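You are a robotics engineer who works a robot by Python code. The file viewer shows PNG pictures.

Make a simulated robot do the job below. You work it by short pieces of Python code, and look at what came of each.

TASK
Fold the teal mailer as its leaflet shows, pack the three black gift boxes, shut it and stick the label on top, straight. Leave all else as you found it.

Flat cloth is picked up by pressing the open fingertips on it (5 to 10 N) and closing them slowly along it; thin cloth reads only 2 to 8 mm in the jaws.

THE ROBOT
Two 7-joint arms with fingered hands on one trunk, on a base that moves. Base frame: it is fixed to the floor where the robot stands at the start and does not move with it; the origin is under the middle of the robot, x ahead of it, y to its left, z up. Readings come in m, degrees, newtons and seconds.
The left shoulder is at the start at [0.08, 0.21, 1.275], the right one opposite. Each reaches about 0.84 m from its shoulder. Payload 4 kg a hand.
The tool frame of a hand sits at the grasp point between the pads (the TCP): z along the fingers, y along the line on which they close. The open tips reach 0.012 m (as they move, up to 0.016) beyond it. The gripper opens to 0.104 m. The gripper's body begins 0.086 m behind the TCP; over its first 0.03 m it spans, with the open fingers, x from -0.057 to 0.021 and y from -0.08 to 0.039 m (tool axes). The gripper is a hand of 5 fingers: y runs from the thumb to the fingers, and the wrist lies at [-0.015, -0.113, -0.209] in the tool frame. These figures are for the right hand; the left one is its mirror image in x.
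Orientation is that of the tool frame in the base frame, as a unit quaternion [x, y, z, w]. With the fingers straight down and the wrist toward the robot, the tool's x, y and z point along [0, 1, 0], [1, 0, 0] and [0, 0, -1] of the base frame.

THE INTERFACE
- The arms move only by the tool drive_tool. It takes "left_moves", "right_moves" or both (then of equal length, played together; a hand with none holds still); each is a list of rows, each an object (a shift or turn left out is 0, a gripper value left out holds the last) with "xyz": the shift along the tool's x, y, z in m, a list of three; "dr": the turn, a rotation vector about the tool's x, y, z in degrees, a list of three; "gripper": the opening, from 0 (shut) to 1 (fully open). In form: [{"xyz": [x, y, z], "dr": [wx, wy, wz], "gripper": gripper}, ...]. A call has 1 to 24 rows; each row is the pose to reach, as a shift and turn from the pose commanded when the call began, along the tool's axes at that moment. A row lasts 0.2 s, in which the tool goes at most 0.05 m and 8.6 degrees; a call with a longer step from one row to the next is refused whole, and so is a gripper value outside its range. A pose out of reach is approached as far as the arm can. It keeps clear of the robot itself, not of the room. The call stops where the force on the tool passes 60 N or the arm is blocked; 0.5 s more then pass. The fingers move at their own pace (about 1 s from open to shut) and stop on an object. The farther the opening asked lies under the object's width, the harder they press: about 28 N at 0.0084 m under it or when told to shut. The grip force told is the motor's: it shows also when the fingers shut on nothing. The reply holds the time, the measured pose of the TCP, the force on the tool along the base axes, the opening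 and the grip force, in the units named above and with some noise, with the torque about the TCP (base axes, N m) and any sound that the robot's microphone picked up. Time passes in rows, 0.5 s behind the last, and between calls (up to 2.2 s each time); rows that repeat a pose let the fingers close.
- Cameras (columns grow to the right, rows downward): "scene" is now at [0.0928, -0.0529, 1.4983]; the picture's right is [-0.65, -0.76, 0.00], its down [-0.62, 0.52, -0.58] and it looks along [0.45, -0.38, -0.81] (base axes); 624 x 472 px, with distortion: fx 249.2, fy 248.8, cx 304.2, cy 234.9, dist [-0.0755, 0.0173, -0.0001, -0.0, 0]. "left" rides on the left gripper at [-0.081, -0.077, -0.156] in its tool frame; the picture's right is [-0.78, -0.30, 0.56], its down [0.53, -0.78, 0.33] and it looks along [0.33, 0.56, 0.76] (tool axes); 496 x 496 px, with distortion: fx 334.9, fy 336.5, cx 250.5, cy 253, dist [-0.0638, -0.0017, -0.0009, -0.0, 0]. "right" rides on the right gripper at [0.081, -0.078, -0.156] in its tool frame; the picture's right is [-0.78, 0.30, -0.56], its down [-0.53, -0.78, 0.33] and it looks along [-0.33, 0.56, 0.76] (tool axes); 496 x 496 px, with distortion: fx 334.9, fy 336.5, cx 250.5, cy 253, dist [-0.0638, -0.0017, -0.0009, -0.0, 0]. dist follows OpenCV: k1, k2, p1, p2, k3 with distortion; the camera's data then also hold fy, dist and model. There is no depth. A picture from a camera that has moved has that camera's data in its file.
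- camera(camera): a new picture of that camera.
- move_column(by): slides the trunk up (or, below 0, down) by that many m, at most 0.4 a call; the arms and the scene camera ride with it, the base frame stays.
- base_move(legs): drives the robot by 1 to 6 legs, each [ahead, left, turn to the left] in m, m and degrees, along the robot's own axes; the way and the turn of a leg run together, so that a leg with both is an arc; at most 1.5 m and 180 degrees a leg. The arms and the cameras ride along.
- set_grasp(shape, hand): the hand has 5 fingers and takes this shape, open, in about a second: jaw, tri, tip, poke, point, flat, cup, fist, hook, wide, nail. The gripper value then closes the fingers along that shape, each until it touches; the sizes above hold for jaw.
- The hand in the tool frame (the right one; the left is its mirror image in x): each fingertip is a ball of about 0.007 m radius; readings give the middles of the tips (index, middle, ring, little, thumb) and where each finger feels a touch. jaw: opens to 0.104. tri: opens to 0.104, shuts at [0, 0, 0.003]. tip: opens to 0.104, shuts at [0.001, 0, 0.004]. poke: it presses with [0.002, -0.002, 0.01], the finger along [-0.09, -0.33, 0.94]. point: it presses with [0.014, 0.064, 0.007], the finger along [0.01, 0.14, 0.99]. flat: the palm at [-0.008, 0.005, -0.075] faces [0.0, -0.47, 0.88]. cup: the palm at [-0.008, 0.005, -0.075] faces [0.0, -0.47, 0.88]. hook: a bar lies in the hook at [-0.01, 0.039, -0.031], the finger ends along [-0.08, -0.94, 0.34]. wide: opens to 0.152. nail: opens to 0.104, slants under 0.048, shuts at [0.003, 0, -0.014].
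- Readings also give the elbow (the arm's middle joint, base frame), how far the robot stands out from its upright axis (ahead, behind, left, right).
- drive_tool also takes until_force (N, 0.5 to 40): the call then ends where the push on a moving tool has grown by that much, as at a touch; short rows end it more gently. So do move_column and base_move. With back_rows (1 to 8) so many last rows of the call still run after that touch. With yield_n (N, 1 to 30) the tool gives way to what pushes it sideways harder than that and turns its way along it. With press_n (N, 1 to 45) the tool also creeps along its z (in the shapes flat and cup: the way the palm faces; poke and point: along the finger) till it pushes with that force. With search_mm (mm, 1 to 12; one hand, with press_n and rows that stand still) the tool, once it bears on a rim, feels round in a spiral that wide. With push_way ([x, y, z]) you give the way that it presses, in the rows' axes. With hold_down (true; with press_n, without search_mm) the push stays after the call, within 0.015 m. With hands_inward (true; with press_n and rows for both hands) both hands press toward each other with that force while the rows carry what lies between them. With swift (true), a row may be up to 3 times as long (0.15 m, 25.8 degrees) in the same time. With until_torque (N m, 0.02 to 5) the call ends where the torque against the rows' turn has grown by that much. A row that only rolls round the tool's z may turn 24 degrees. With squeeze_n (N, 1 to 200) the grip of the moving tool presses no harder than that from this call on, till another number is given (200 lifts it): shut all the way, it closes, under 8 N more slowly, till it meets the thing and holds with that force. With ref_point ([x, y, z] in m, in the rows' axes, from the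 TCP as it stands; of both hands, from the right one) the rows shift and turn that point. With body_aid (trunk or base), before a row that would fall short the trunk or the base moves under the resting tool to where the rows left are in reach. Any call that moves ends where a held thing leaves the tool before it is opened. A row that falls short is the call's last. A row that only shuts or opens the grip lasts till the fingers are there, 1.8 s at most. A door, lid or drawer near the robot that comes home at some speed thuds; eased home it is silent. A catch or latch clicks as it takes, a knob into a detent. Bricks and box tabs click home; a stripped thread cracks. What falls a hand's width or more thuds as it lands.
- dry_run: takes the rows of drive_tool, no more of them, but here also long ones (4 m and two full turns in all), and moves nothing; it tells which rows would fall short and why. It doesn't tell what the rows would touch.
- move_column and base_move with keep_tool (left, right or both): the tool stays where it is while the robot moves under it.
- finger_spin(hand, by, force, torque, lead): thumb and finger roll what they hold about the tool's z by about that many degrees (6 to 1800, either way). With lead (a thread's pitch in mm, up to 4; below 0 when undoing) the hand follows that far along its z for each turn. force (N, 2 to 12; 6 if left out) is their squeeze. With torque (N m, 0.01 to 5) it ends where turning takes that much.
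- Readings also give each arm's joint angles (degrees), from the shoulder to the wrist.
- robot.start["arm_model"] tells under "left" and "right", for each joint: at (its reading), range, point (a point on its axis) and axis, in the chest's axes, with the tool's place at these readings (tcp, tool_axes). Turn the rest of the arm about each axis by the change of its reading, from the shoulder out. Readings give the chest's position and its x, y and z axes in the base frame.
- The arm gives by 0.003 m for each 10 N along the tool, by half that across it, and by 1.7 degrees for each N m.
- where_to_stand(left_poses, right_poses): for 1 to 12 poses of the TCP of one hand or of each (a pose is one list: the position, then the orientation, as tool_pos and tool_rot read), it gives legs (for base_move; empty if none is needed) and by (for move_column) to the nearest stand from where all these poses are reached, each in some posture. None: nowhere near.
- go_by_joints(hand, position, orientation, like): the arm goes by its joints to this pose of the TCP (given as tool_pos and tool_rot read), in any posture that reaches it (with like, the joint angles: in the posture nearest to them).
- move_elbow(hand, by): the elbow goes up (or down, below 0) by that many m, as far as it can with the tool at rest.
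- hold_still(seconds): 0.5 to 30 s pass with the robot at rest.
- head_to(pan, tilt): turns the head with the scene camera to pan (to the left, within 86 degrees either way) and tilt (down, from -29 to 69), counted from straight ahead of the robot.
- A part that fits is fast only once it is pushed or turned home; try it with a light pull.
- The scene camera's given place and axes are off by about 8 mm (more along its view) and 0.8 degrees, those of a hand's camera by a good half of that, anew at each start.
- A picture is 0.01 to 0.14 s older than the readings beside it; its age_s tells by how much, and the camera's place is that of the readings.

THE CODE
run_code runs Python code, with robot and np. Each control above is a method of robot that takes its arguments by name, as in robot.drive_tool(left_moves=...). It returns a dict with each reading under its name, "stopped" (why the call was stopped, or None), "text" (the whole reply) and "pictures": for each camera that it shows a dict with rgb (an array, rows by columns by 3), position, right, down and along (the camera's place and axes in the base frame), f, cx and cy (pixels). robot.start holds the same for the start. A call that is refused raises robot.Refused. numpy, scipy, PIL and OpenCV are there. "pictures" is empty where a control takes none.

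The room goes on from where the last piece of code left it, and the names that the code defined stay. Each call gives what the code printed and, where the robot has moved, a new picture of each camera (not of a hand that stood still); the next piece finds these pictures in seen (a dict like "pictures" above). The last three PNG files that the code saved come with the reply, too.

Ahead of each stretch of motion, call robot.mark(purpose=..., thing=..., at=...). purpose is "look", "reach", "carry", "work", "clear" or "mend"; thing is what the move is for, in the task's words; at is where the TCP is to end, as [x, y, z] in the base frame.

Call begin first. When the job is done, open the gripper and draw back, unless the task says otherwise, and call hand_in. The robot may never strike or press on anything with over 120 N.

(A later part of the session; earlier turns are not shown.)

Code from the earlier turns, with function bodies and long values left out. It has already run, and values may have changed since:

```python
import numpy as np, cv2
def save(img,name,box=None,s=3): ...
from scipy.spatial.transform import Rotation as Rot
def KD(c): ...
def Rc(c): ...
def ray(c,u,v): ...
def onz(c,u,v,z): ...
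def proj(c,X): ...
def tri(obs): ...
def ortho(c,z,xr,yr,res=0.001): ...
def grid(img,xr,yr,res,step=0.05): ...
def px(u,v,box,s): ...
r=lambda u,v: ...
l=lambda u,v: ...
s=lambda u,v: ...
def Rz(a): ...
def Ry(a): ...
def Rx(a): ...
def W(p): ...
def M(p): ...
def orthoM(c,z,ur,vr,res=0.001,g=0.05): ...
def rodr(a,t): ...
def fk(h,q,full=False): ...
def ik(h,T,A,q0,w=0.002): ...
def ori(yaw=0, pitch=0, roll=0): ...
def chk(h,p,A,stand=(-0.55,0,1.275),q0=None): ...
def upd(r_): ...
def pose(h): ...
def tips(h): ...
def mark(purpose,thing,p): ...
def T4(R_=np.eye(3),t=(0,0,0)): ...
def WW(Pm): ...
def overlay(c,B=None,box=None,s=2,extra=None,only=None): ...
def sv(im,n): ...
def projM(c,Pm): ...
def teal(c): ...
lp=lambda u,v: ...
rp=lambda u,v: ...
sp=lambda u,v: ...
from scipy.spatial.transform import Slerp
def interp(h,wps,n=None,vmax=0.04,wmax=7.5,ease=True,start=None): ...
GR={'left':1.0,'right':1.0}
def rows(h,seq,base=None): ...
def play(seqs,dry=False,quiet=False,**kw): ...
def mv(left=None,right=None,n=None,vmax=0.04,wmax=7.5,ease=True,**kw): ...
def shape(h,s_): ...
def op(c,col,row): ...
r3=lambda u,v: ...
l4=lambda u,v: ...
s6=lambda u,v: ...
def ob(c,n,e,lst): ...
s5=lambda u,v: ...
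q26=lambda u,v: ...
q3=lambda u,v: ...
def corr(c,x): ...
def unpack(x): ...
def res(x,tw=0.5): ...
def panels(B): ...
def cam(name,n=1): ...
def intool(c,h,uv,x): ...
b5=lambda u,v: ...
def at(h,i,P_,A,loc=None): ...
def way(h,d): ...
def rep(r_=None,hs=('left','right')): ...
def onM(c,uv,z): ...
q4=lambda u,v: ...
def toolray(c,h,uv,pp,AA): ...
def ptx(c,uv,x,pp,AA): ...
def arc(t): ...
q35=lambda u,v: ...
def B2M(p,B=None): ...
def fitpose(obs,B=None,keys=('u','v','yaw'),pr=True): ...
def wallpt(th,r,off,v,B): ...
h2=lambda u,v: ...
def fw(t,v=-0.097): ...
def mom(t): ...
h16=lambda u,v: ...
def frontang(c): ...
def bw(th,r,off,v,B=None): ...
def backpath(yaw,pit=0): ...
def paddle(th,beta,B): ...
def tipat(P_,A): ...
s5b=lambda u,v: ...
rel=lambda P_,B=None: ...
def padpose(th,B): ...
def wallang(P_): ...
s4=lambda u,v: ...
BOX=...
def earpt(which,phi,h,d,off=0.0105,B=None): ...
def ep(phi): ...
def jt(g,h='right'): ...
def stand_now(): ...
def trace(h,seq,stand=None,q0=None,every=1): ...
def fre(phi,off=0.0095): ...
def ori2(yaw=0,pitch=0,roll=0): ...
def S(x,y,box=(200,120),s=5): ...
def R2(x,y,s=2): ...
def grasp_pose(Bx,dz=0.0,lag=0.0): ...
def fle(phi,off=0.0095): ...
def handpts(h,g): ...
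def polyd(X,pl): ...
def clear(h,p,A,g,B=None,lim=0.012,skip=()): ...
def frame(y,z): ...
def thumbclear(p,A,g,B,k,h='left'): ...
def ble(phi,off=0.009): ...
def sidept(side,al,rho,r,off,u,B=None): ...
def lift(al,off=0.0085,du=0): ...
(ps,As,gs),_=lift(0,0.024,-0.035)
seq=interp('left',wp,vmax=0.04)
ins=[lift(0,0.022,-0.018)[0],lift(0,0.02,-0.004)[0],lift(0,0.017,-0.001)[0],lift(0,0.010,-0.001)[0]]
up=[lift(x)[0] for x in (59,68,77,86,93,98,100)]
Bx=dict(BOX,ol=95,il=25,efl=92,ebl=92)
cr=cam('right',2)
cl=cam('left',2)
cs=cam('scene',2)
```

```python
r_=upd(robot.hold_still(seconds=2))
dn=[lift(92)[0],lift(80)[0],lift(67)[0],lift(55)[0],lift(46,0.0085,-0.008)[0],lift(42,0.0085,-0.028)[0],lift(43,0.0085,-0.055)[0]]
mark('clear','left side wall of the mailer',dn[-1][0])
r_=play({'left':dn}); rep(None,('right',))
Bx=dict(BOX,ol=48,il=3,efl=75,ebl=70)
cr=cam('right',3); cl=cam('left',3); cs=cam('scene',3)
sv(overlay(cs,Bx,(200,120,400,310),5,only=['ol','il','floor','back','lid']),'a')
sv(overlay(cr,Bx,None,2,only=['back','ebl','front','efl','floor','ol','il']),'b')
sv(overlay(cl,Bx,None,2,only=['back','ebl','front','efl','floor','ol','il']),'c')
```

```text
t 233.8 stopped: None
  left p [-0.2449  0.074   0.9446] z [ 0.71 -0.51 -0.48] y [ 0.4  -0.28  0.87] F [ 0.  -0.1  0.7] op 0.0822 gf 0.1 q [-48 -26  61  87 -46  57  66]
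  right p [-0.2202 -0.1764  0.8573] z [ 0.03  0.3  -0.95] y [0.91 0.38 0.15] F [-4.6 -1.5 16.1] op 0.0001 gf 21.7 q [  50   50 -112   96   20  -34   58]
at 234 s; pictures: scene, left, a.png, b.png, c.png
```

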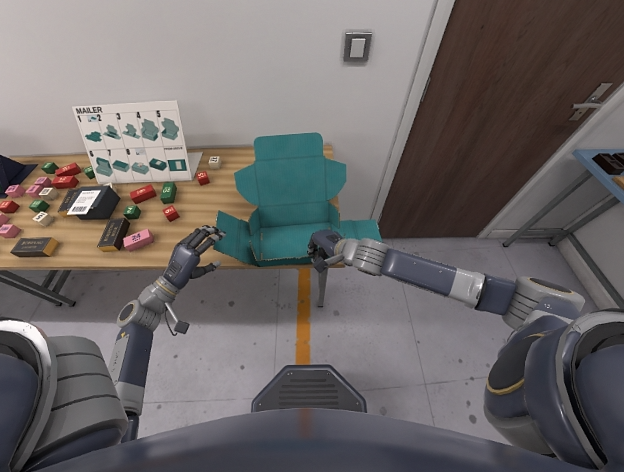

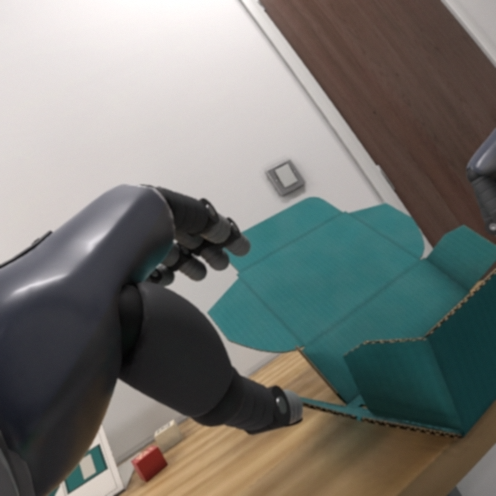

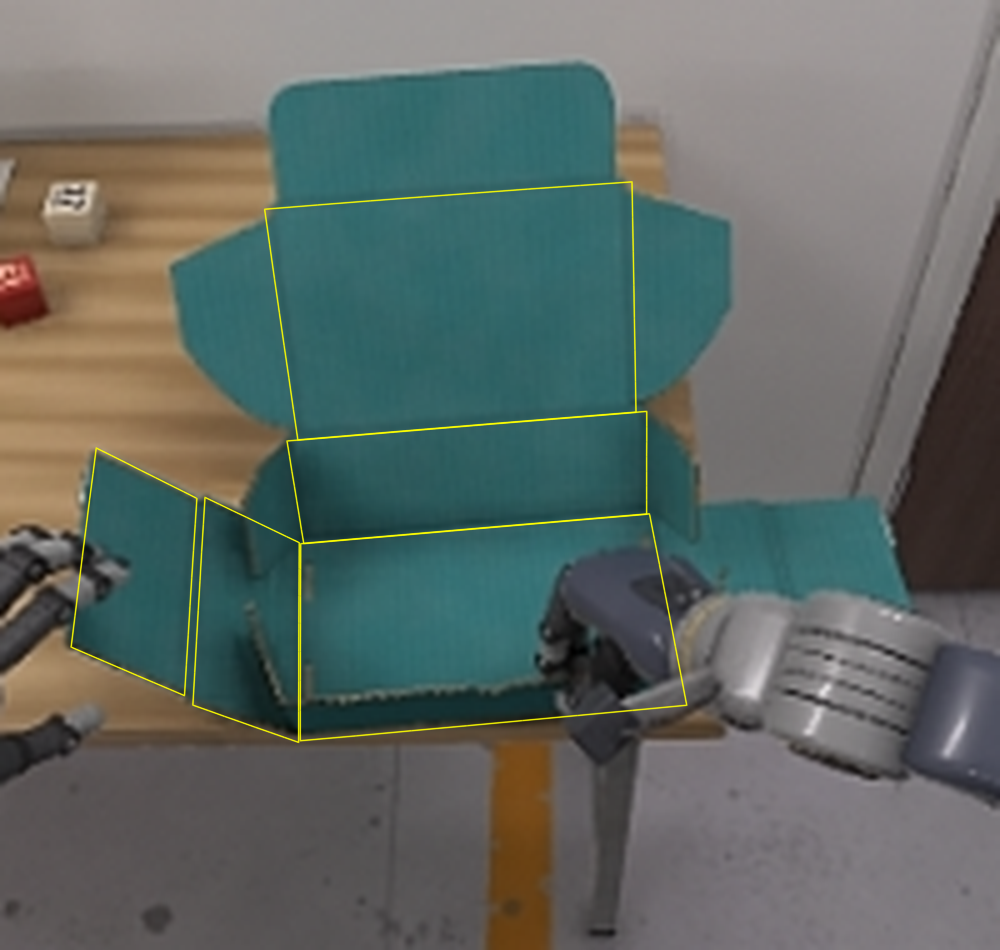

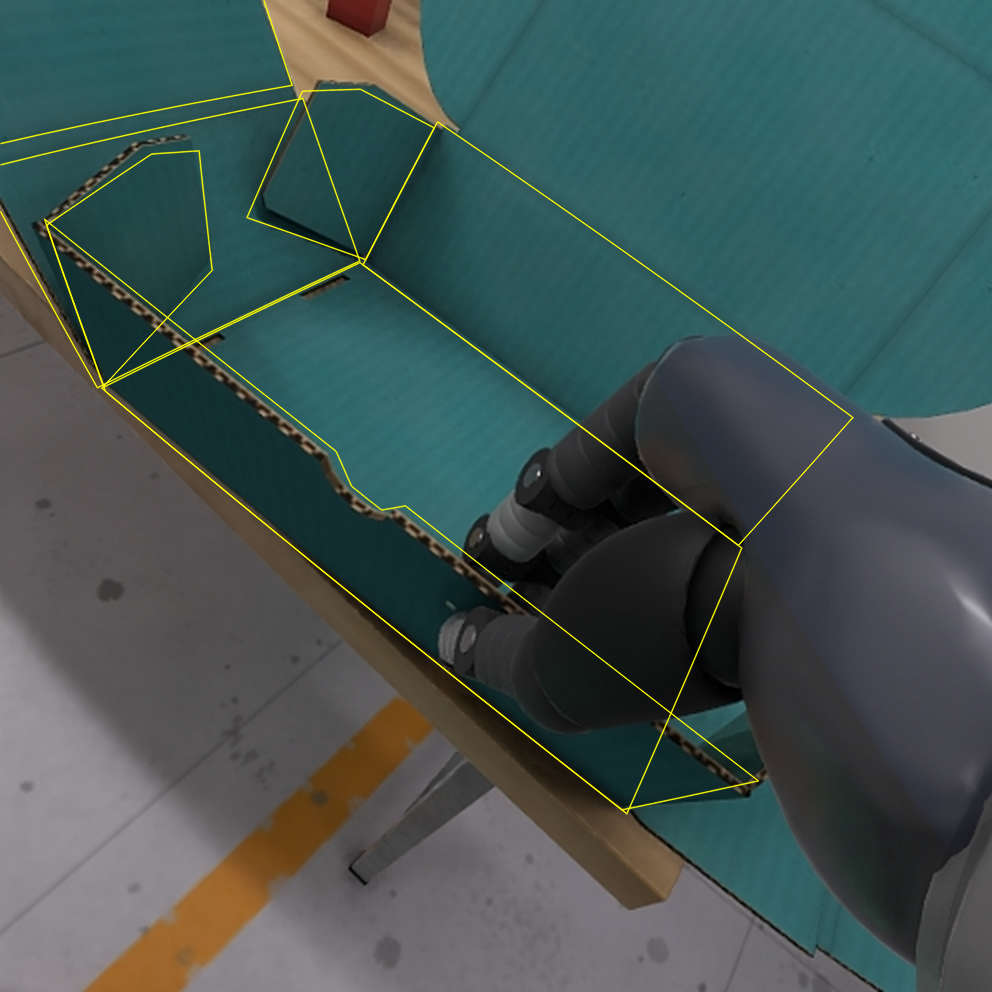

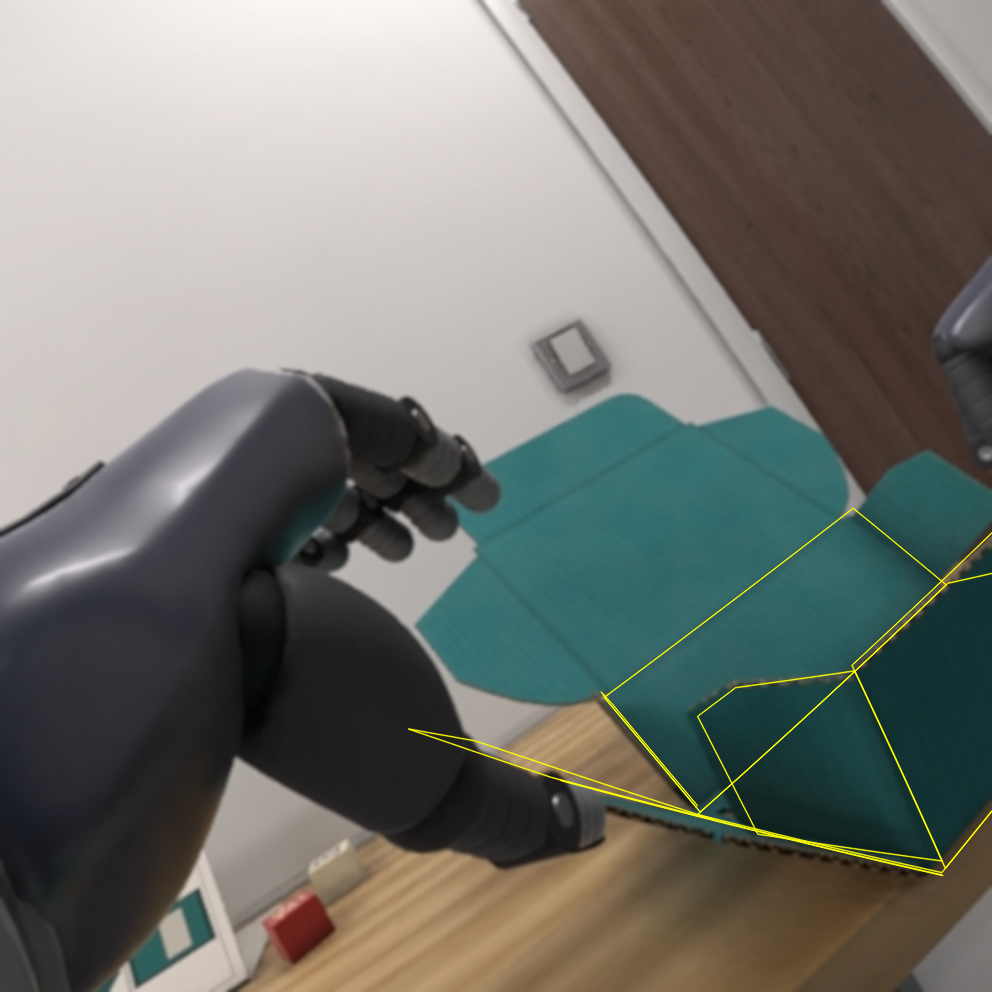

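```python
BOX.update(ol=48,il=3,efl=72,ebl=68,back=63,front=76)
def lgrasp(Bx,dz=0.0,v=0.03):
    return wallpt(Bx['front']+1.0,0.058,0.0005,v,Bx)+[0,0,dz], ori2(Bx['yaw'],88-Bx['front'],-15), None
BT=dict(BOX,u=-0.118,v=-0.097,yaw=2.0,front=78)
def rlift(al,off=0.0085,dr=0,B=None):
    B=BOX if B is None else B
    A=ori(B['yaw']+np.interp(al,[0,95],[35,68]),np.interp(al,[0,95],[68,50]),0); g=0.8
    rho=np.interp(al,[0,15,95],[0,8,14])
    P_=sidept('r',al,rho,np.interp(al,[0,95],[0.148,0.138])+dr,off,np.interp(al,[0,95],[-0.05,-0.02]),B)
    return (P_-A@jt(g,'right')[4],A,g),dict(B,orr=al,ir=rho)
pp,Ap,_=lgrasp(BOX)
pl,Al=pose('left'); pr,Ar=pose('right')
sl=Slerp([0,1],Rot.from_matrix([Al,Ap]))
Lw=[(pl+[-0.02,-0.025,0.012],sl(0.2).as_matrix(),0.65),(pp+[-0.018,0.03,0.075],sl(0.75).as_matrix(),0.48),(pp+[-0.008,0,0.04],Ap,0.42),(pp,Ap,0.36)]
(ps,As,gs),_=rlift(0,0.028,0,BT); ps=ps+Rz(37)@[-0.05,0,0]
sr=Slerp([0,1],Rot.from_matrix([Ar,As]))
Rw=[(pr+[0,0,0.004],Ar,0.38),(pr+[-0.008,-0.005,0.055],Ar,0.5),(pr+[-0.03,-0.10,0.075],sr(0.3).as_matrix(),0.7),(ps+[-0.03,0.0,0.075],sr(0.8).as_matrix(),0.8)]
n=18
Ls=interp('left',Lw,n=n)
Rs=[(pr+[0,0,0.002],Ar,0.3),(pr+[0,0,0.004],Ar,0.4)]; GR['right']=0.4
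Rs+=interp('right',Rw[1:],n=n-2,start=Rs[-1][:2]); GR['right']=0.0
for (p,A,g),(p2,A2,g2) in zip(Ls,Rs):
    print(np.round(rel(p),3),clear('left',p,A,g),'|',np.round(rel(p2),3),clear('right',p2,A2,g2),round(np.linalg.norm(p+A@[-0.081,-0.077,-0.156]-p2-A2@[0.081,-0.078,-0.156]),2))
play({'left':Ls,'right':Rs},dry=True)
```

```text
[-0.09   0.204  0.948] {} | [-0.083 -0.044  0.859] {'front': ('th_t', 8)} 0.31
[-0.099  0.198  0.953] {} | [-0.083 -0.044  0.861] {'front': ('th_t', 11)} 0.3
[-0.106  0.189  0.956] {} | [-0.085 -0.044  0.876] {'front': ('th_t', 11)} 0.29
[-0.107  0.179  0.956] {} | [-0.088 -0.046  0.899] {} 0.27
[-0.108  0.165  0.956] {} | [-0.092 -0.048  0.913] {} 0.26
[-0.108  0.15   0.954] {} | [-0.098 -0.058  0.92 ] {} 0.24
[-0.108  0.133  0.952] {} | [-0.106 -0.078  0.925] {} 0.23
[-0.108  0.116  0.949] {} | [-0.114 -0.102  0.929] {} 0.23
[-0.108  0.099  0.945] {} | [-0.12  -0.126  0.932] {} 0.23
[-0.107  0.083  0.941] {} | [-0.123 -0.145  0.932] {} 0.23
[-0.106  0.07   0.937] {} | [-0.124 -0.162  0.931] {} 0.23
[-0.105  0.059  0.933] {} | [-0.124 -0.178  0.93 ] {} 0.24
[-0.104  0.048  0.926] {} | [-0.122 -0.194  0.926] {} 0.24
[-0.102  0.038  0.917] {} | [-0.119 -0.209  0.922] {} 0.25
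[-0.099  0.032  0.905] {} | [-0.115 -0.224  0.916] {} 0.26
[-0.096  0.031  0.891] {} | [-0.11  -0.238  0.909] {} 0.28
[-0.092  0.03   0.87 ] {} | [-0.102 -0.251  0.901] {} 0.29
[-0.09   0.03   0.859] {} | [-0.098 -0.256  0.896] {} 0.3
DRY 18 every row is in reach
left fingertips at the last pose, as now bent (base frame): [[0.365, -0.436, 0.868], [0.369, -0.42, 0.863], [0.373, -0.404, 0.863], [0.374, -0.386, 0.874], [0.272, -0.412, 0.847]]
right fingertips at the last pose, as now bent (base frame): [[0.264, -0.693, 0.892], [0.267, -0.711, 0.891], [0.266, -0.728, 0.887], [0.266, -0.745, 0.896], [0.259, -0.7, 0.881]]
at 234 s; pictures: scene
```

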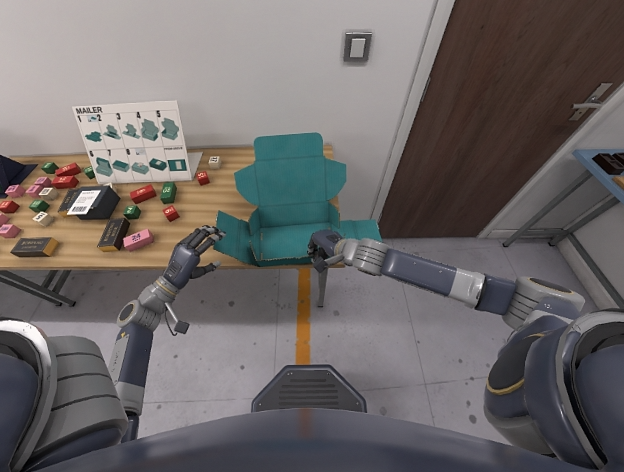

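```python
mark('reach','front wall of the mailer',pp)
r_=play({'left':Ls,'right':Rs})
cr=cam('right',2); cl=cam('left',3); cs=cam('scene',3)
sv(overlay(cs,BOX,(200,120,400,310),5,only=['ol','il','floor','back','lid','orr','ir']),'a')
sv(overlay(cl,BOX,None,2,only=['back','ebl','front','efl','floor','ol','il']),'c')
print(np.round(rel(tips('left')),4))
```

```text
t 238.3 stopped: None
  left p [-0.2346 -0.1032  0.8586] z [ 0.22 -0.24 -0.95] y [0.97 0.09 0.21] F [ 0.6 -0.  -0.1] op 0.0372 gf 0.0 q [-87 -14  51 104 -17 -51  56]
  right p [-0.2132 -0.3897  0.889 ] z [ 0.65  0.52 -0.56] y [0.48 0.29 0.83] F [-0.5 -0.   0.3] op 0.0805 gf 0.0 q [  99   44 -123   75    0   47   39]
[[-0.0659  0.0236  0.8615]
 [-0.0642  0.0394  0.8571]
 [-0.0634  0.0562  0.858 ]
 [-0.062   0.0741  0.8655]
 [-0.1169  0.0308  0.8504]]
at 238 s; pictures: scene, right, left, a.png, c.png
```

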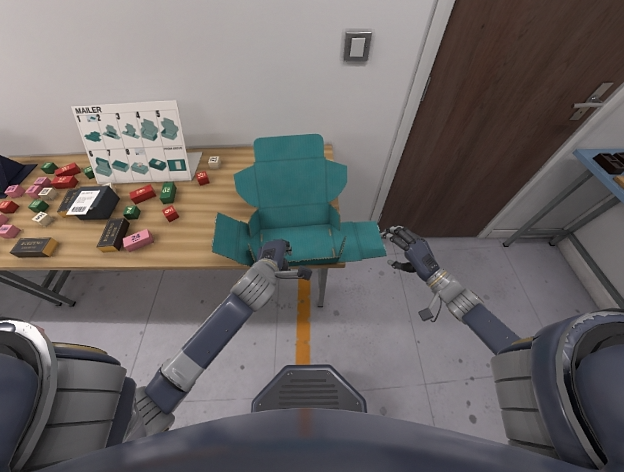

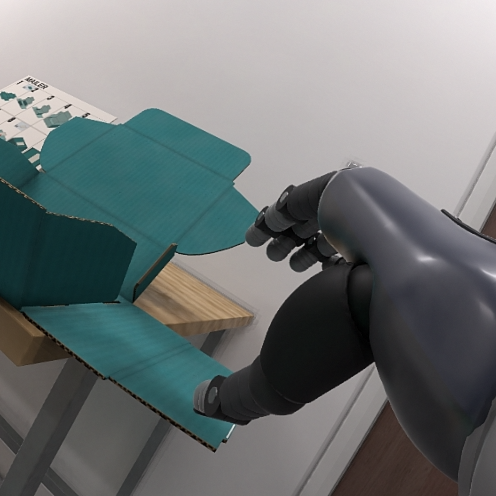

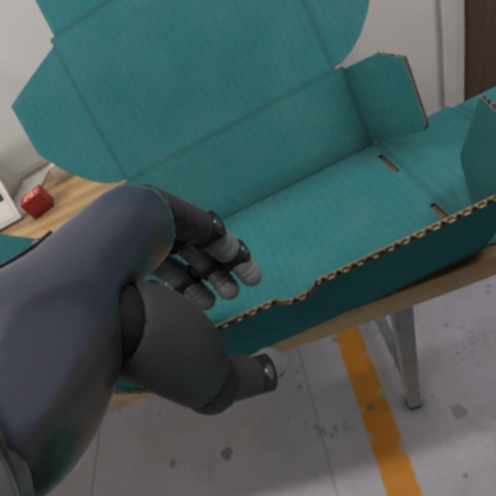

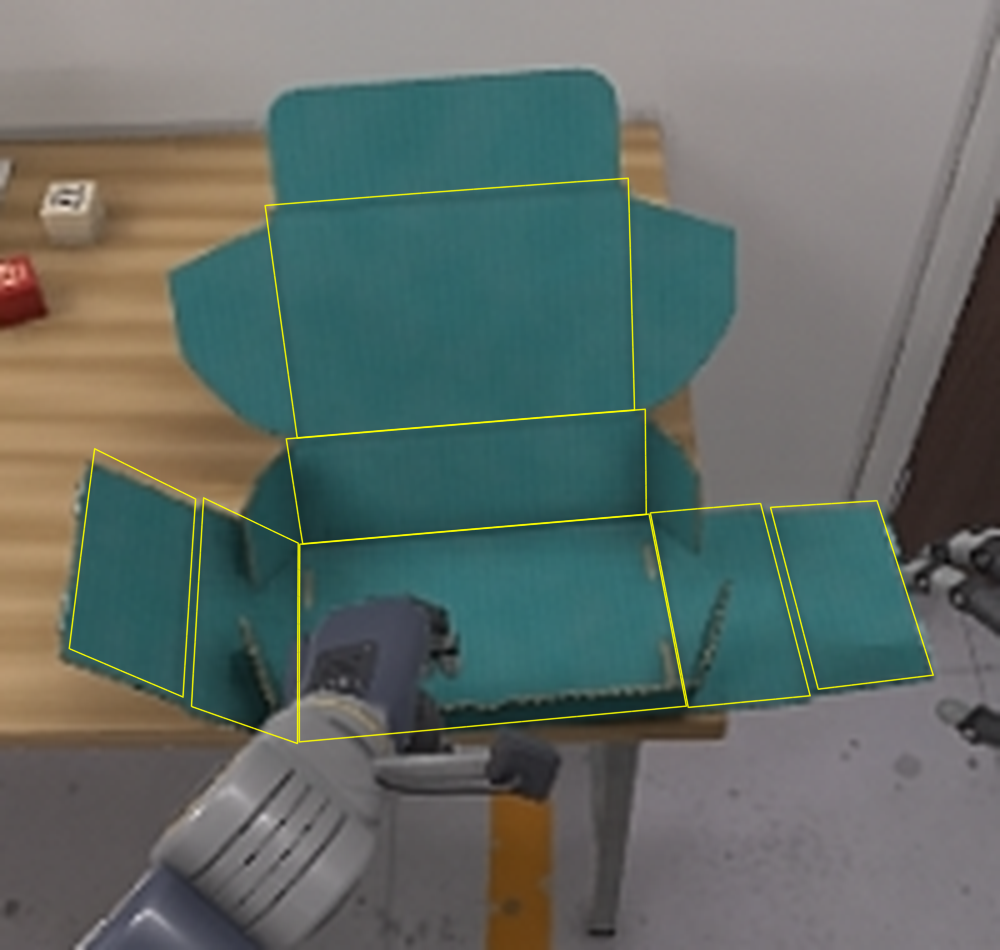

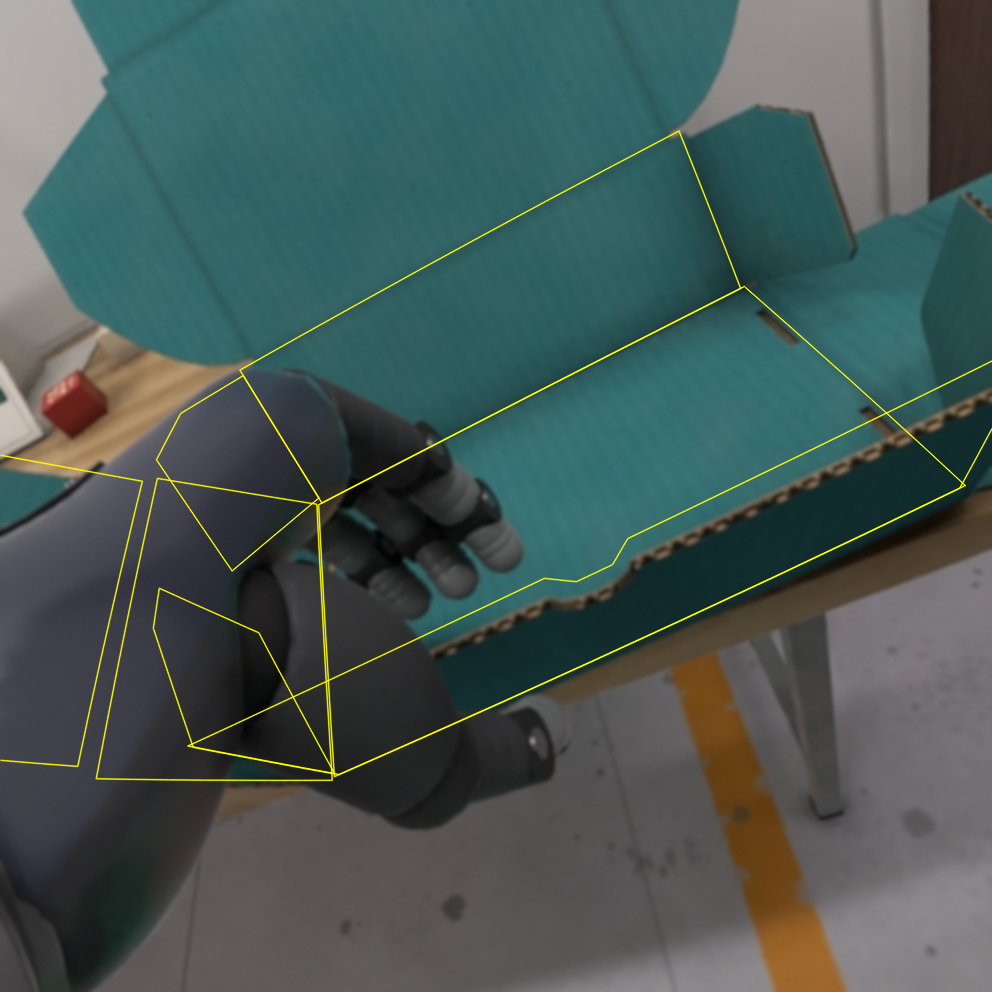

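```python
BOX.update(u=BOX['u']-0.003,front=72)
p0,A0,_=lgrasp(BOX)
mark('reach','front wall of the mailer',p0)
r_=play({'left':[(p0,A0,0.2),(p0,A0,0.0)]},squeeze_n=22)
BT=dict(BOX,u=-0.118,v=-0.097,yaw=2.0,front=76)
n=7; w=np.ones(n); w[0]=0.5; w[-1]=0.4; s_=np.cumsum(w)/w.sum()
Ls=[lgrasp({**BOX,**{k:BOX[k]+(BT[k]-BOX[k])*x for k in ('u','v','yaw','front')}},0.002*min(1,3*x)) for x in s_]
Rs=interp('right',[(ps+[-0.012,0,0.02],As,0.8),(ps,As,0.8)],n=n)
for p,A,g in Rs: print(clear('right',p,A,g),clear('right',p,A,g,BT))
play({'left':Ls,'right':Rs},dry=True)
```

```text
t 241.1 stopped: None
  > left_touch: [[-0.0067, 0.0, 0.0048], [0.0092, -0.001, 0.0033], [0.0271, -0.0022, 0.0003], -, [-0.0011, -0.0034, 0.0019]]
  left p [-0.2409 -0.1043  0.8599] z [ 0.29 -0.23 -0.93] y [0.96 0.08 0.27] F [-0.1  0.5 -0.2] op 0.0 gf 22.0 q [-86 -18  44 104 -25 -48  66]
{} {}
{} {}
{} {}
{} {}
{} {}
{} {}
{} {}
DRY 7 every row is in reach
left fingertips at the last pose, as now bent (base frame): [[0.356, -0.404, 0.859], [0.361, -0.387, 0.856], [0.364, -0.371, 0.854], [0.366, -0.352, 0.861], [0.345, -0.395, 0.856]]
right fingertips at the last pose, as now bent (base frame): [[0.305, -0.696, 0.865], [0.311, -0.711, 0.865], [0.315, -0.728, 0.867], [0.306, -0.747, 0.873], [0.273, -0.715, 0.776]]
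at 241 s; pictures: scene, left
```

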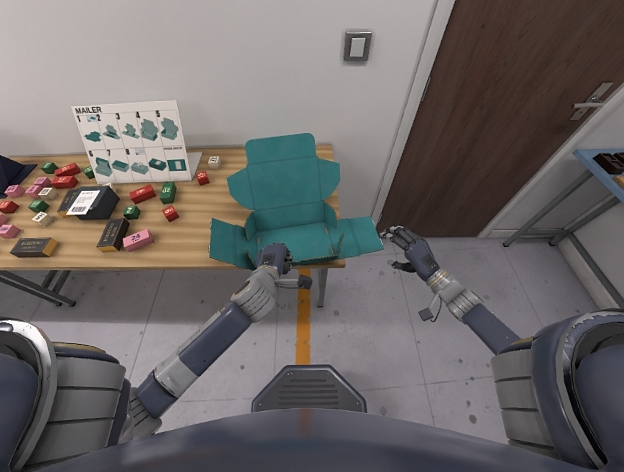

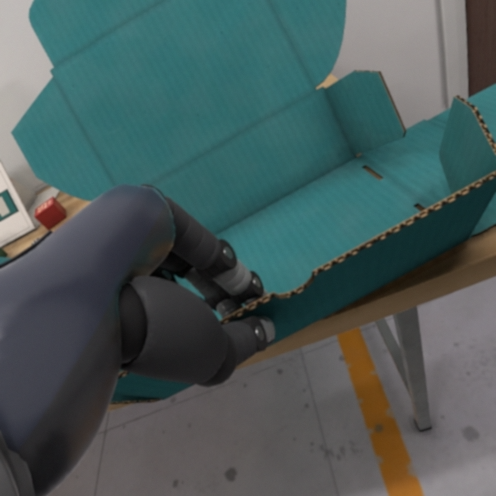

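```python
mark('carry','the mailer',Ls[-1][0])
r_=play({'left':Ls,'right':Rs})
pl,Al=pose('left')
d=-Rz(4)@np.array([-np.cos(np.radians(78)),0,np.sin(np.radians(78))])
mark('work','front wall of the mailer',pl-[0,0,0.004])
r_=play({'left':[(pl+d*0.003,Al,None)]*5},press_n=17,push_way=way('left',d),hold_down=True)
cr=cam('right',3); cs=cam('scene',3); cl=cam('left',3)
sv(overlay(cs,None,(200,120,400,310),5),'a'); sv(overlay(cr,None,None,2),'b'); sv(overlay(cl,None,None,2),'c')
```

```text
t 243.0 stopped: None
  > left_touch: [[-0.0065, -0.0007, 0.0042], [0.0109, -0.0008, 0.0031], [0.0264, -0.0019, 0.0008], [0.042, -0.0046, -0.0124], [-0.0006, -0.0043, 0.0023]]
  left p [-0.2072 -0.0692  0.8616] z [ 0.21 -0.25 -0.94] y [0.98 0.04 0.21] F [-0.  -0.2 -0.1] op 0.0 gf 22.3 q [-87 -14  61 102  -3 -46  39]
  right p [-0.1846 -0.3896  0.8227] z [ 0.74  0.56 -0.37] y [0.3  0.22 0.93] F [ 0.8  0.2 -0.1] op 0.0805 gf 0.1 q [  70   31 -102   34    5   78   29]
t 244.3 stopped: None
  > left_touch: [[-0.0025, 0.0, 0.0038], [0.0106, -0.0011, 0.0021], [0.0269, -0.0017, 0.0001], [0.0419, -0.0044, -0.0117], [-0.0001, -0.0042, 0.0017]]
  left p [-0.2073 -0.0716  0.8566] z [ 0.22 -0.26 -0.94] y [0.97 0.03 0.22] F [-5.   0.2 17.1] op 0.0 gf 21.5 q [-87 -14  61 101  -3 -44  39]
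at 244 s; pictures: scene, right, left, a.png, b.png, c.png
```

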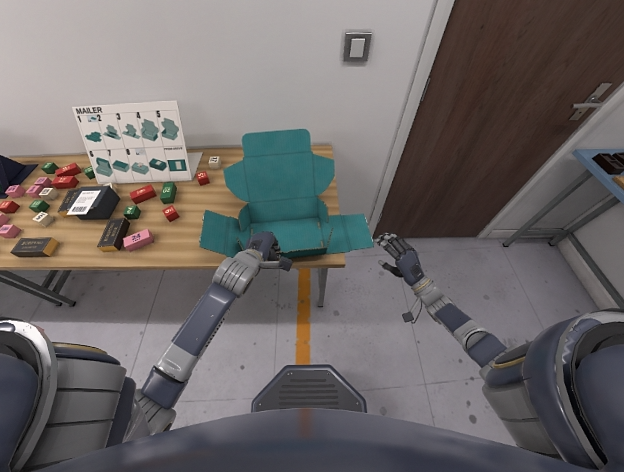

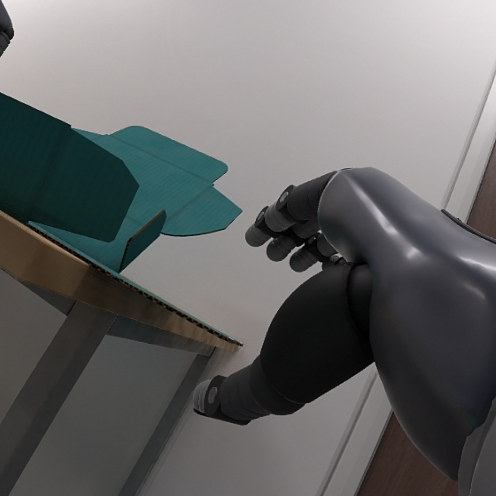

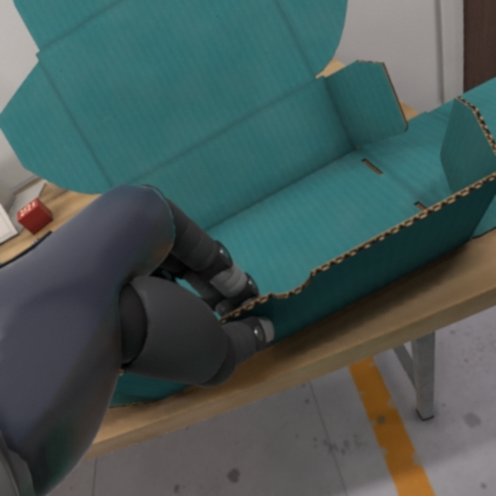

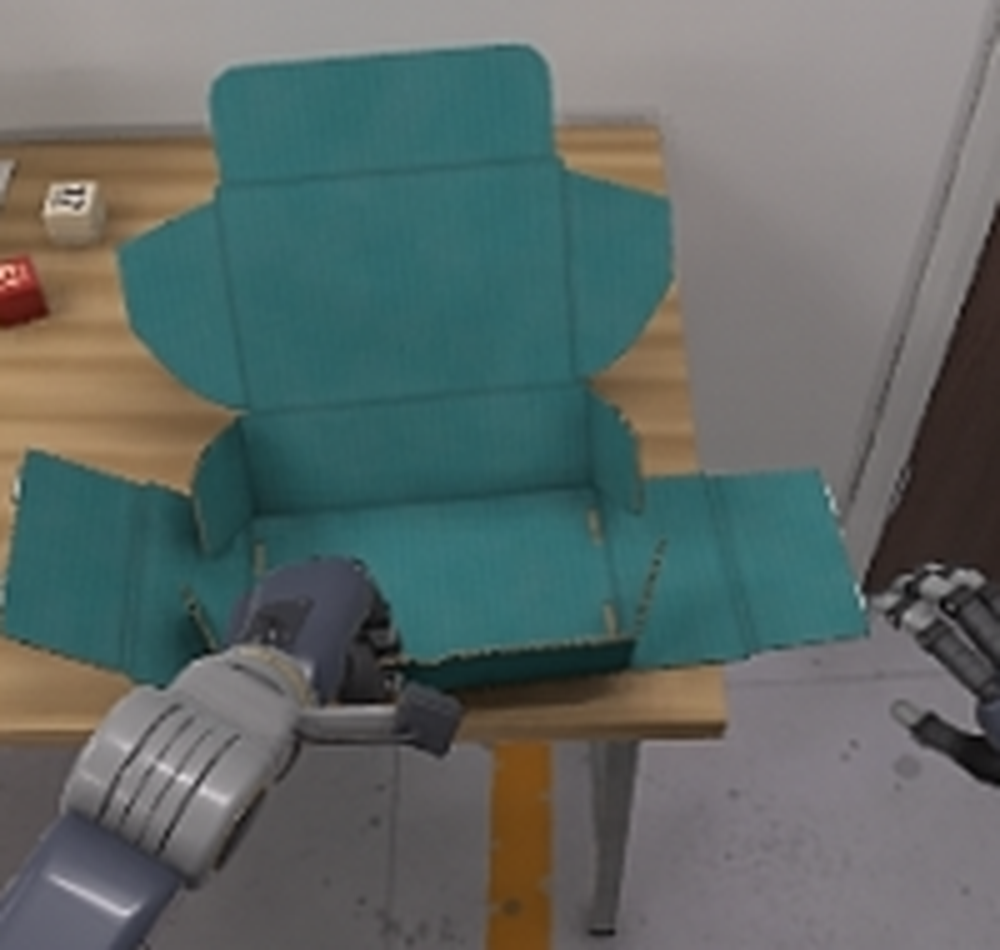

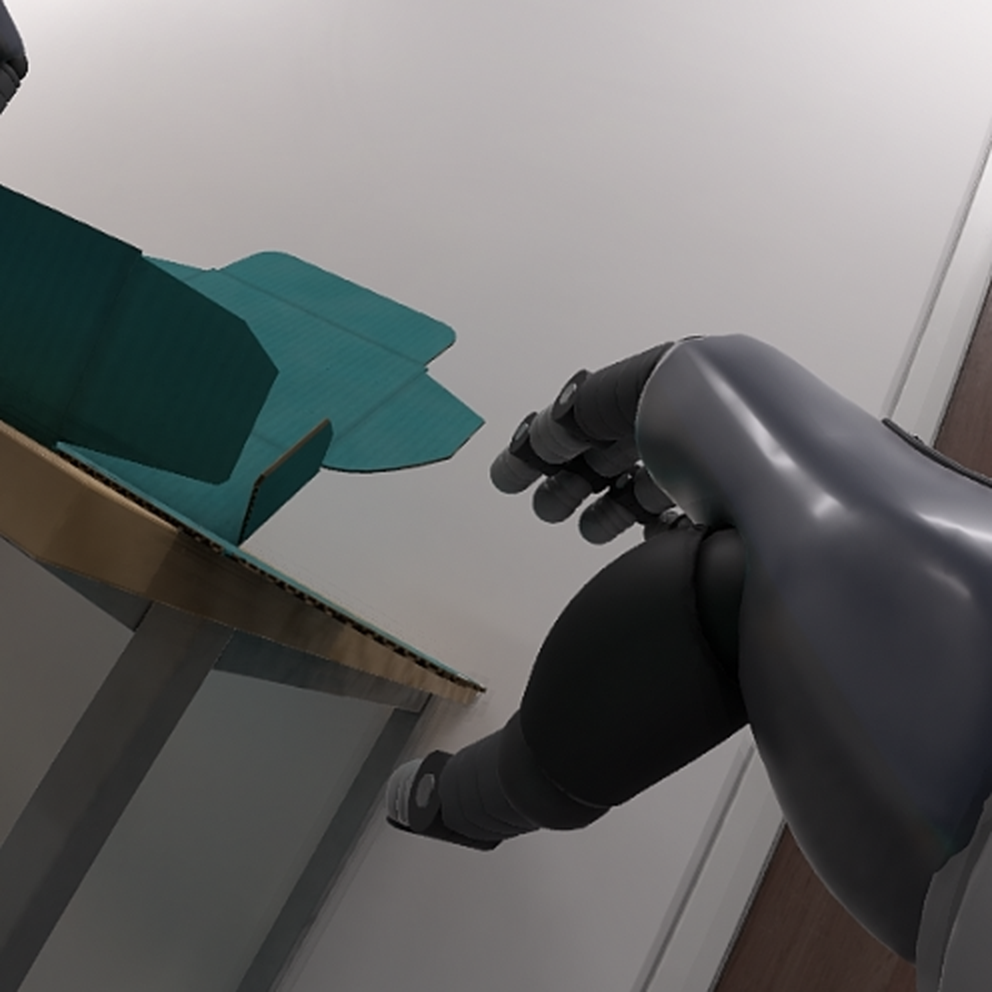

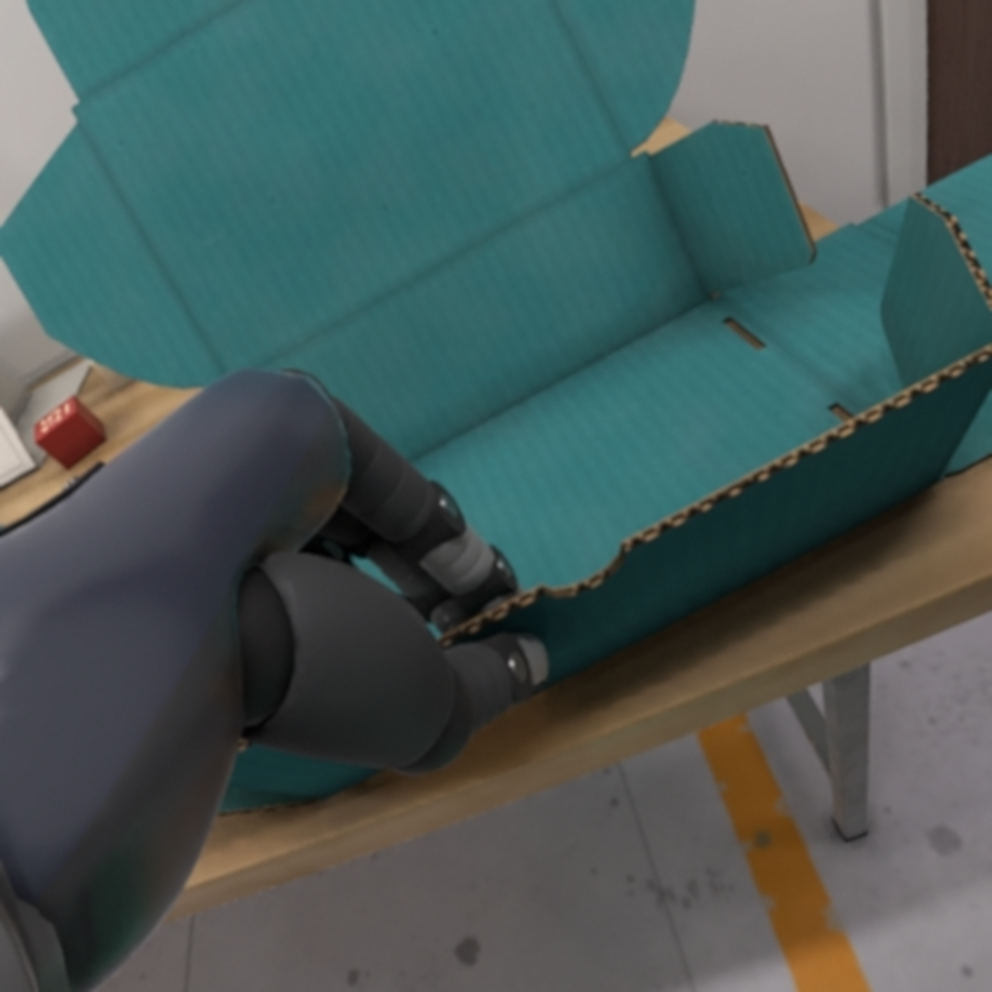

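```python
obs=[(cs,S(30,450),'il',2),(cs,S(818,469),'ir',2),(cs,S(871,635),'ir',3),(cs,S(117,254),'fl',5),(cs,S(669,200),'fr',5),
     (cl,R2(744,333),'slot1','c'),(cl,R2(625,546),'front',6),(cl,R2(540,591),'front',3),(cl,R2(649,154),'back',3),(cl,R2(812,263),'ebr',1),(cl,R2(768,126),'ebr',2),(cl,R2(915,196),'efr',2),
     (cr,R2(485,690),'ir',3),(cr,R2(484,421),'fr',5),(cr,R2(142,249),'front',7),(cr,R2(277,373),'efr',2)]
B=fitpose(obs,dict(BT,ol=42),keys=('u','v','yaw','front','back','lid','ebr','efr','ol'))
BOX.update({k:B[k] for k in ('u','v','yaw','front','back','lid','ebr','efr','ol')})
ins=[rlift(0,0.026)[0],rlift(0,0.012)[0]]
ins=[(ins[0][0]+Rz(40)@[-0.022,0,0],ins[0][1],0.8)]+ins
up=[rlift(x)[0] for x in (4,11,19,27,35,43,52,61,70,79,87,93)]
for al in (0,30,60,93): (p,A,g),Bx=rlift(al); print(al,np.round(p,3),clear('right',p,A,g,Bx,lim=0.015))
print(pose('right')[0],ins[0][0])
play({'right':ins+up},dry=True)
```

```text
{'u': np.float64(-0.117), 'v': np.float64(-0.0904), 'yaw': np.float64(6.0312), 'front': np.float64(74.6215), 'back': np.float64(62.5853), 'lid': np.float64(-5.1472), 'ebr': np.float64(71.3185), 'efr': np.float64(66.4648), 'ol': np.float64(37.4658)} res [ -1.1  -0.6   0.3   0.2   0.2   0.4  -0.5  -1.2   0.6   0.1   0.5   1.4
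  -0.1   0.2   1.1  -0.3  -2.6  -1.5   3.6   0.1  -1.    0.2  -0.3  -0.3
 -18.9  -7.6   0.2   0.1   3.   -0.7   2.3  -0.4]
0 [-0.126 -0.354  0.841] {'ir': ('th_t', -9)}
30 [-0.118 -0.325  0.922] {'ir': ('th_t', -1)}
60 [-0.116 -0.261  0.97 ] {'ir': ('th_t', 0)}
93 [-0.117 -0.173  0.98 ] {'ir': ('th_t', 0)}
[-0.1852 -0.389   0.8229] [-0.1426 -0.3681  0.8233]
DRY 15 every row is in reach
right fingertips at the last pose, as now bent (base frame): [[0.426, -0.489, 1.014], [0.44, -0.498, 1.014], [0.454, -0.509, 1.016], [0.459, -0.527, 1.027], [0.397, -0.545, 0.94]]
at 244 s; pictures: scene
```

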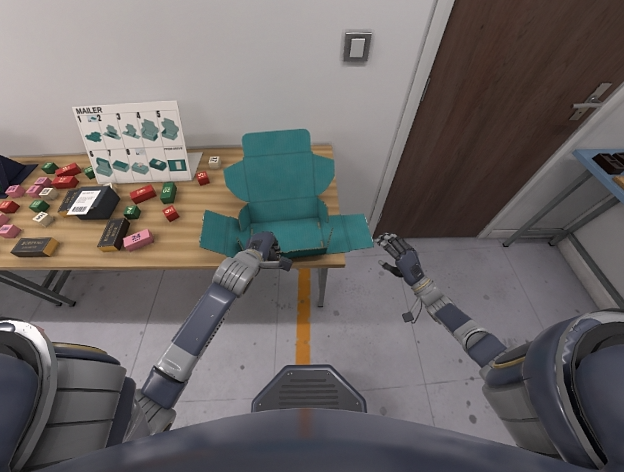

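```python
def rlift(al,off=0.0085,dr=0,B=None):
    B=BOX if B is None else B
    A=ori(B['yaw']+np.interp(al,[0,95],[35,68]),np.interp(al,[0,95],[68,50]),0); g=0.8
    rho=np.interp(al,[0,15,95],[0,8,14])
    P_=sidept('r',al,rho,np.interp(al,[0,30,95],[0.150,0.146,0.138])+dr,off,np.interp(al,[0,20,95],[-0.056,-0.052,-0.025]),B)
    return (P_-A@jt(g,'right')[4],A,g),dict(B,orr=al,ir=rho)
pr,Ar=pose('right'); q0=rlift(0,0.028)[0]
ins=[(pr+(q0[0]-pr)*x,q0[1],0.8) for x in (0.25,0.7,1.0)]+[rlift(0,0.014)[0]]
up=[rlift(x)[0] for x in (3,10,18,26,34,42,51,60,69,78,86,92)]
mark('work','right side wall of the mailer',up[-1][0])
r_=play({'right':ins+up}); rep(None,('left',))
Bx=dict(BOX,orr=92,ir=16,efr=92,ebr=92)
cr=cam('right',2); cl=cam('left',2); cs=cam('scene',2)
sv(overlay(cs,Bx,(200,120,400,310),5,only=['orr','ir','floor']),'a')
sv(overlay(cl,Bx,None,1.6,only=['back','ebr','front','efr','floor','orr','ir']),'c')
print(np.round(rel(tips('right')),4))
```

```text
t 248.7 stopped: None
  > right_touch: [-, -, -, -, [0.003, -0.0471, 0.0093]]
  right p [-0.1213 -0.1756  0.9788] z [ 0.23  0.74 -0.64] y [0.19 0.61 0.77] F [-0.3 -0.6  1.2] op 0.0813 gf 0.0 q [  40   62 -103   62    0   47   60]
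  left p [-0.2047 -0.0733  0.8527] z [ 0.23 -0.26 -0.94] y [0.97 0.04 0.23] F [-3.3 -3.6 14. ] op 0.0 gf 21.7 q [-87 -14  61 100  -4 -43  39]
[[-0.0057 -0.051   1.0133]
 [ 0.0099 -0.058   1.0125]
 [ 0.025  -0.0665  1.0157]
 [ 0.0323 -0.0831  1.0265]
 [-0.0243 -0.1106  0.9389]]
at 249 s; pictures: scene, right, left, a.png, c.png
```

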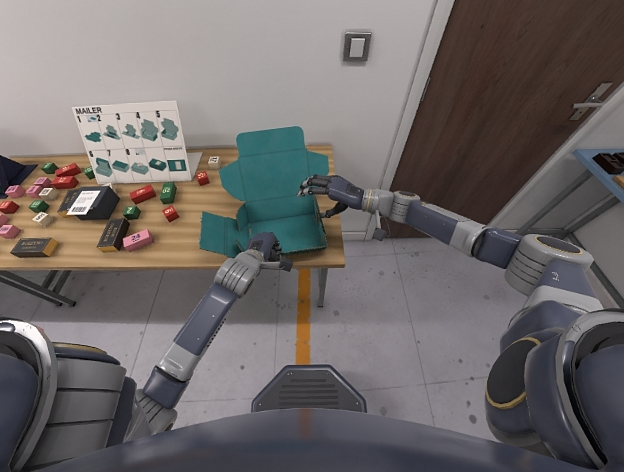

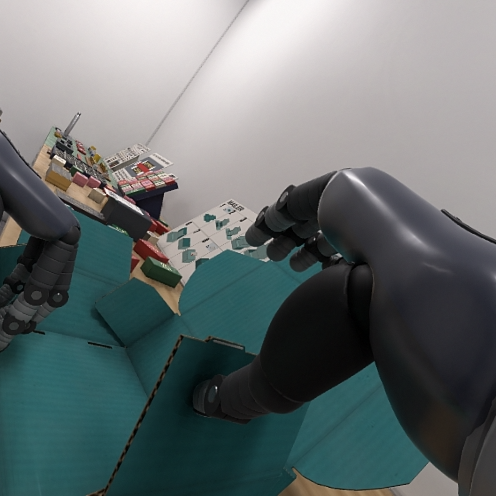

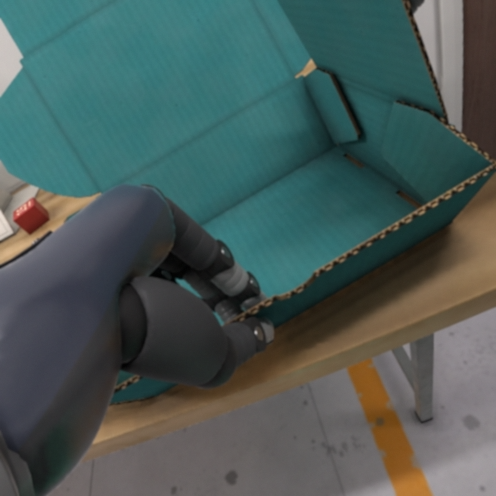

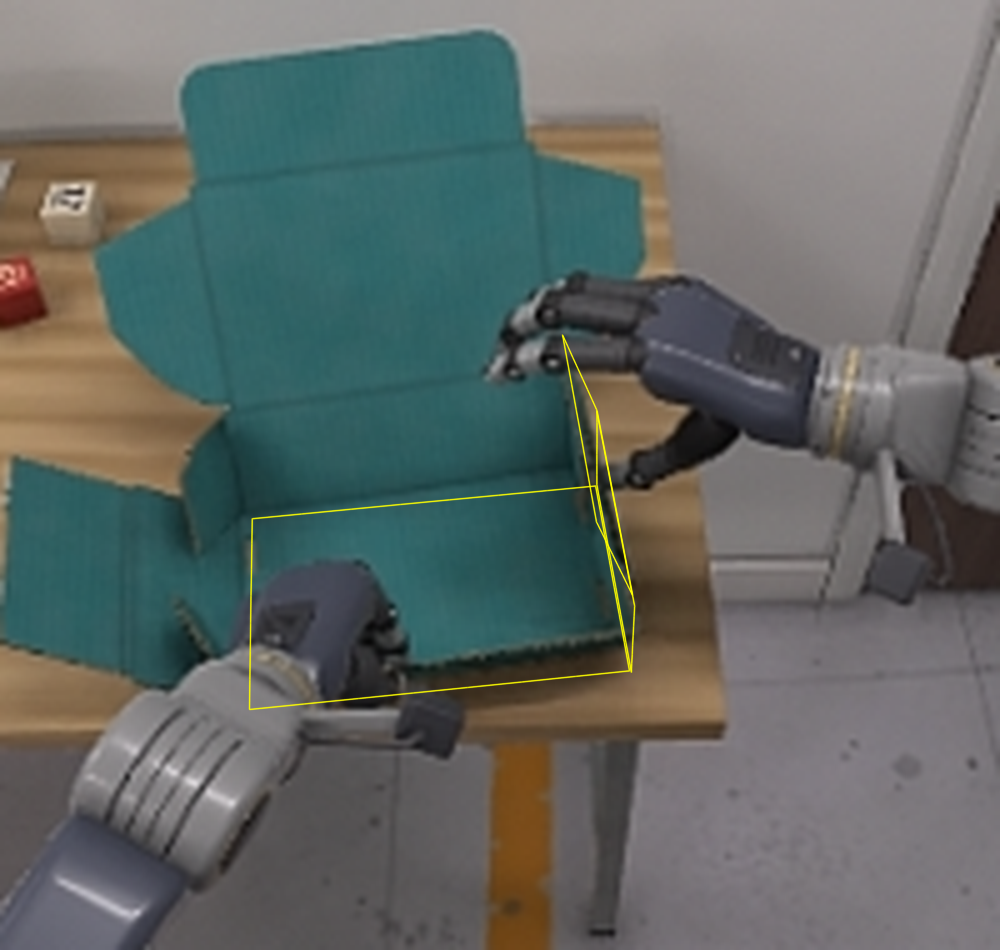

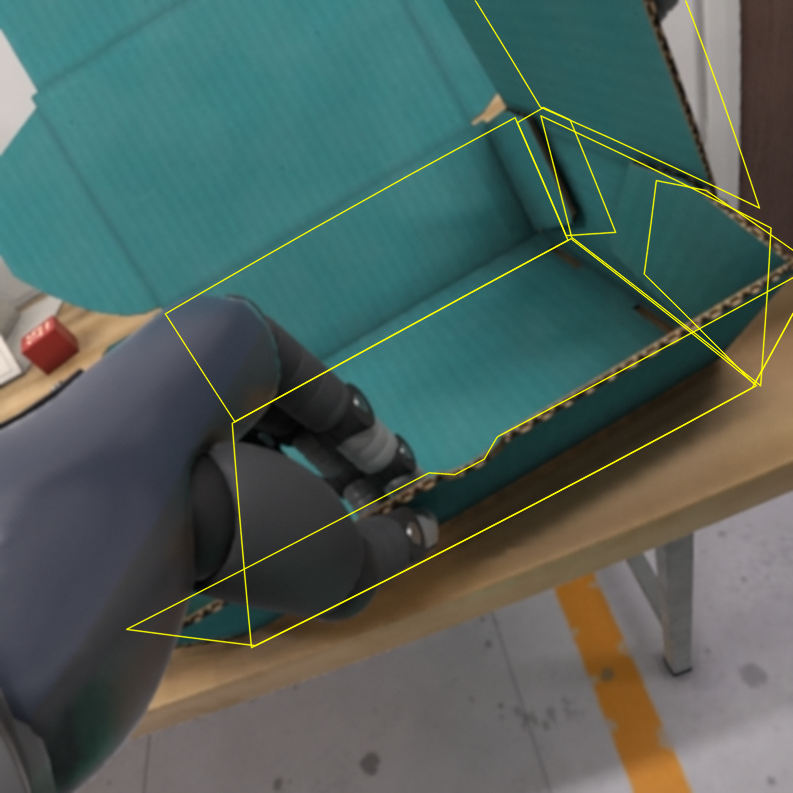

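```python
cr=cam('right',3); cs=cam('scene',3); cl=cam('left',3)
sv(overlay(cs,None,(200,120,400,310),5),'a'); sv(overlay(cr,None,None,2),'b'); sv(overlay(cl,None,None,2),'c')
```

```text
at 249 s; pictures: a.png, b.png, c.png
```

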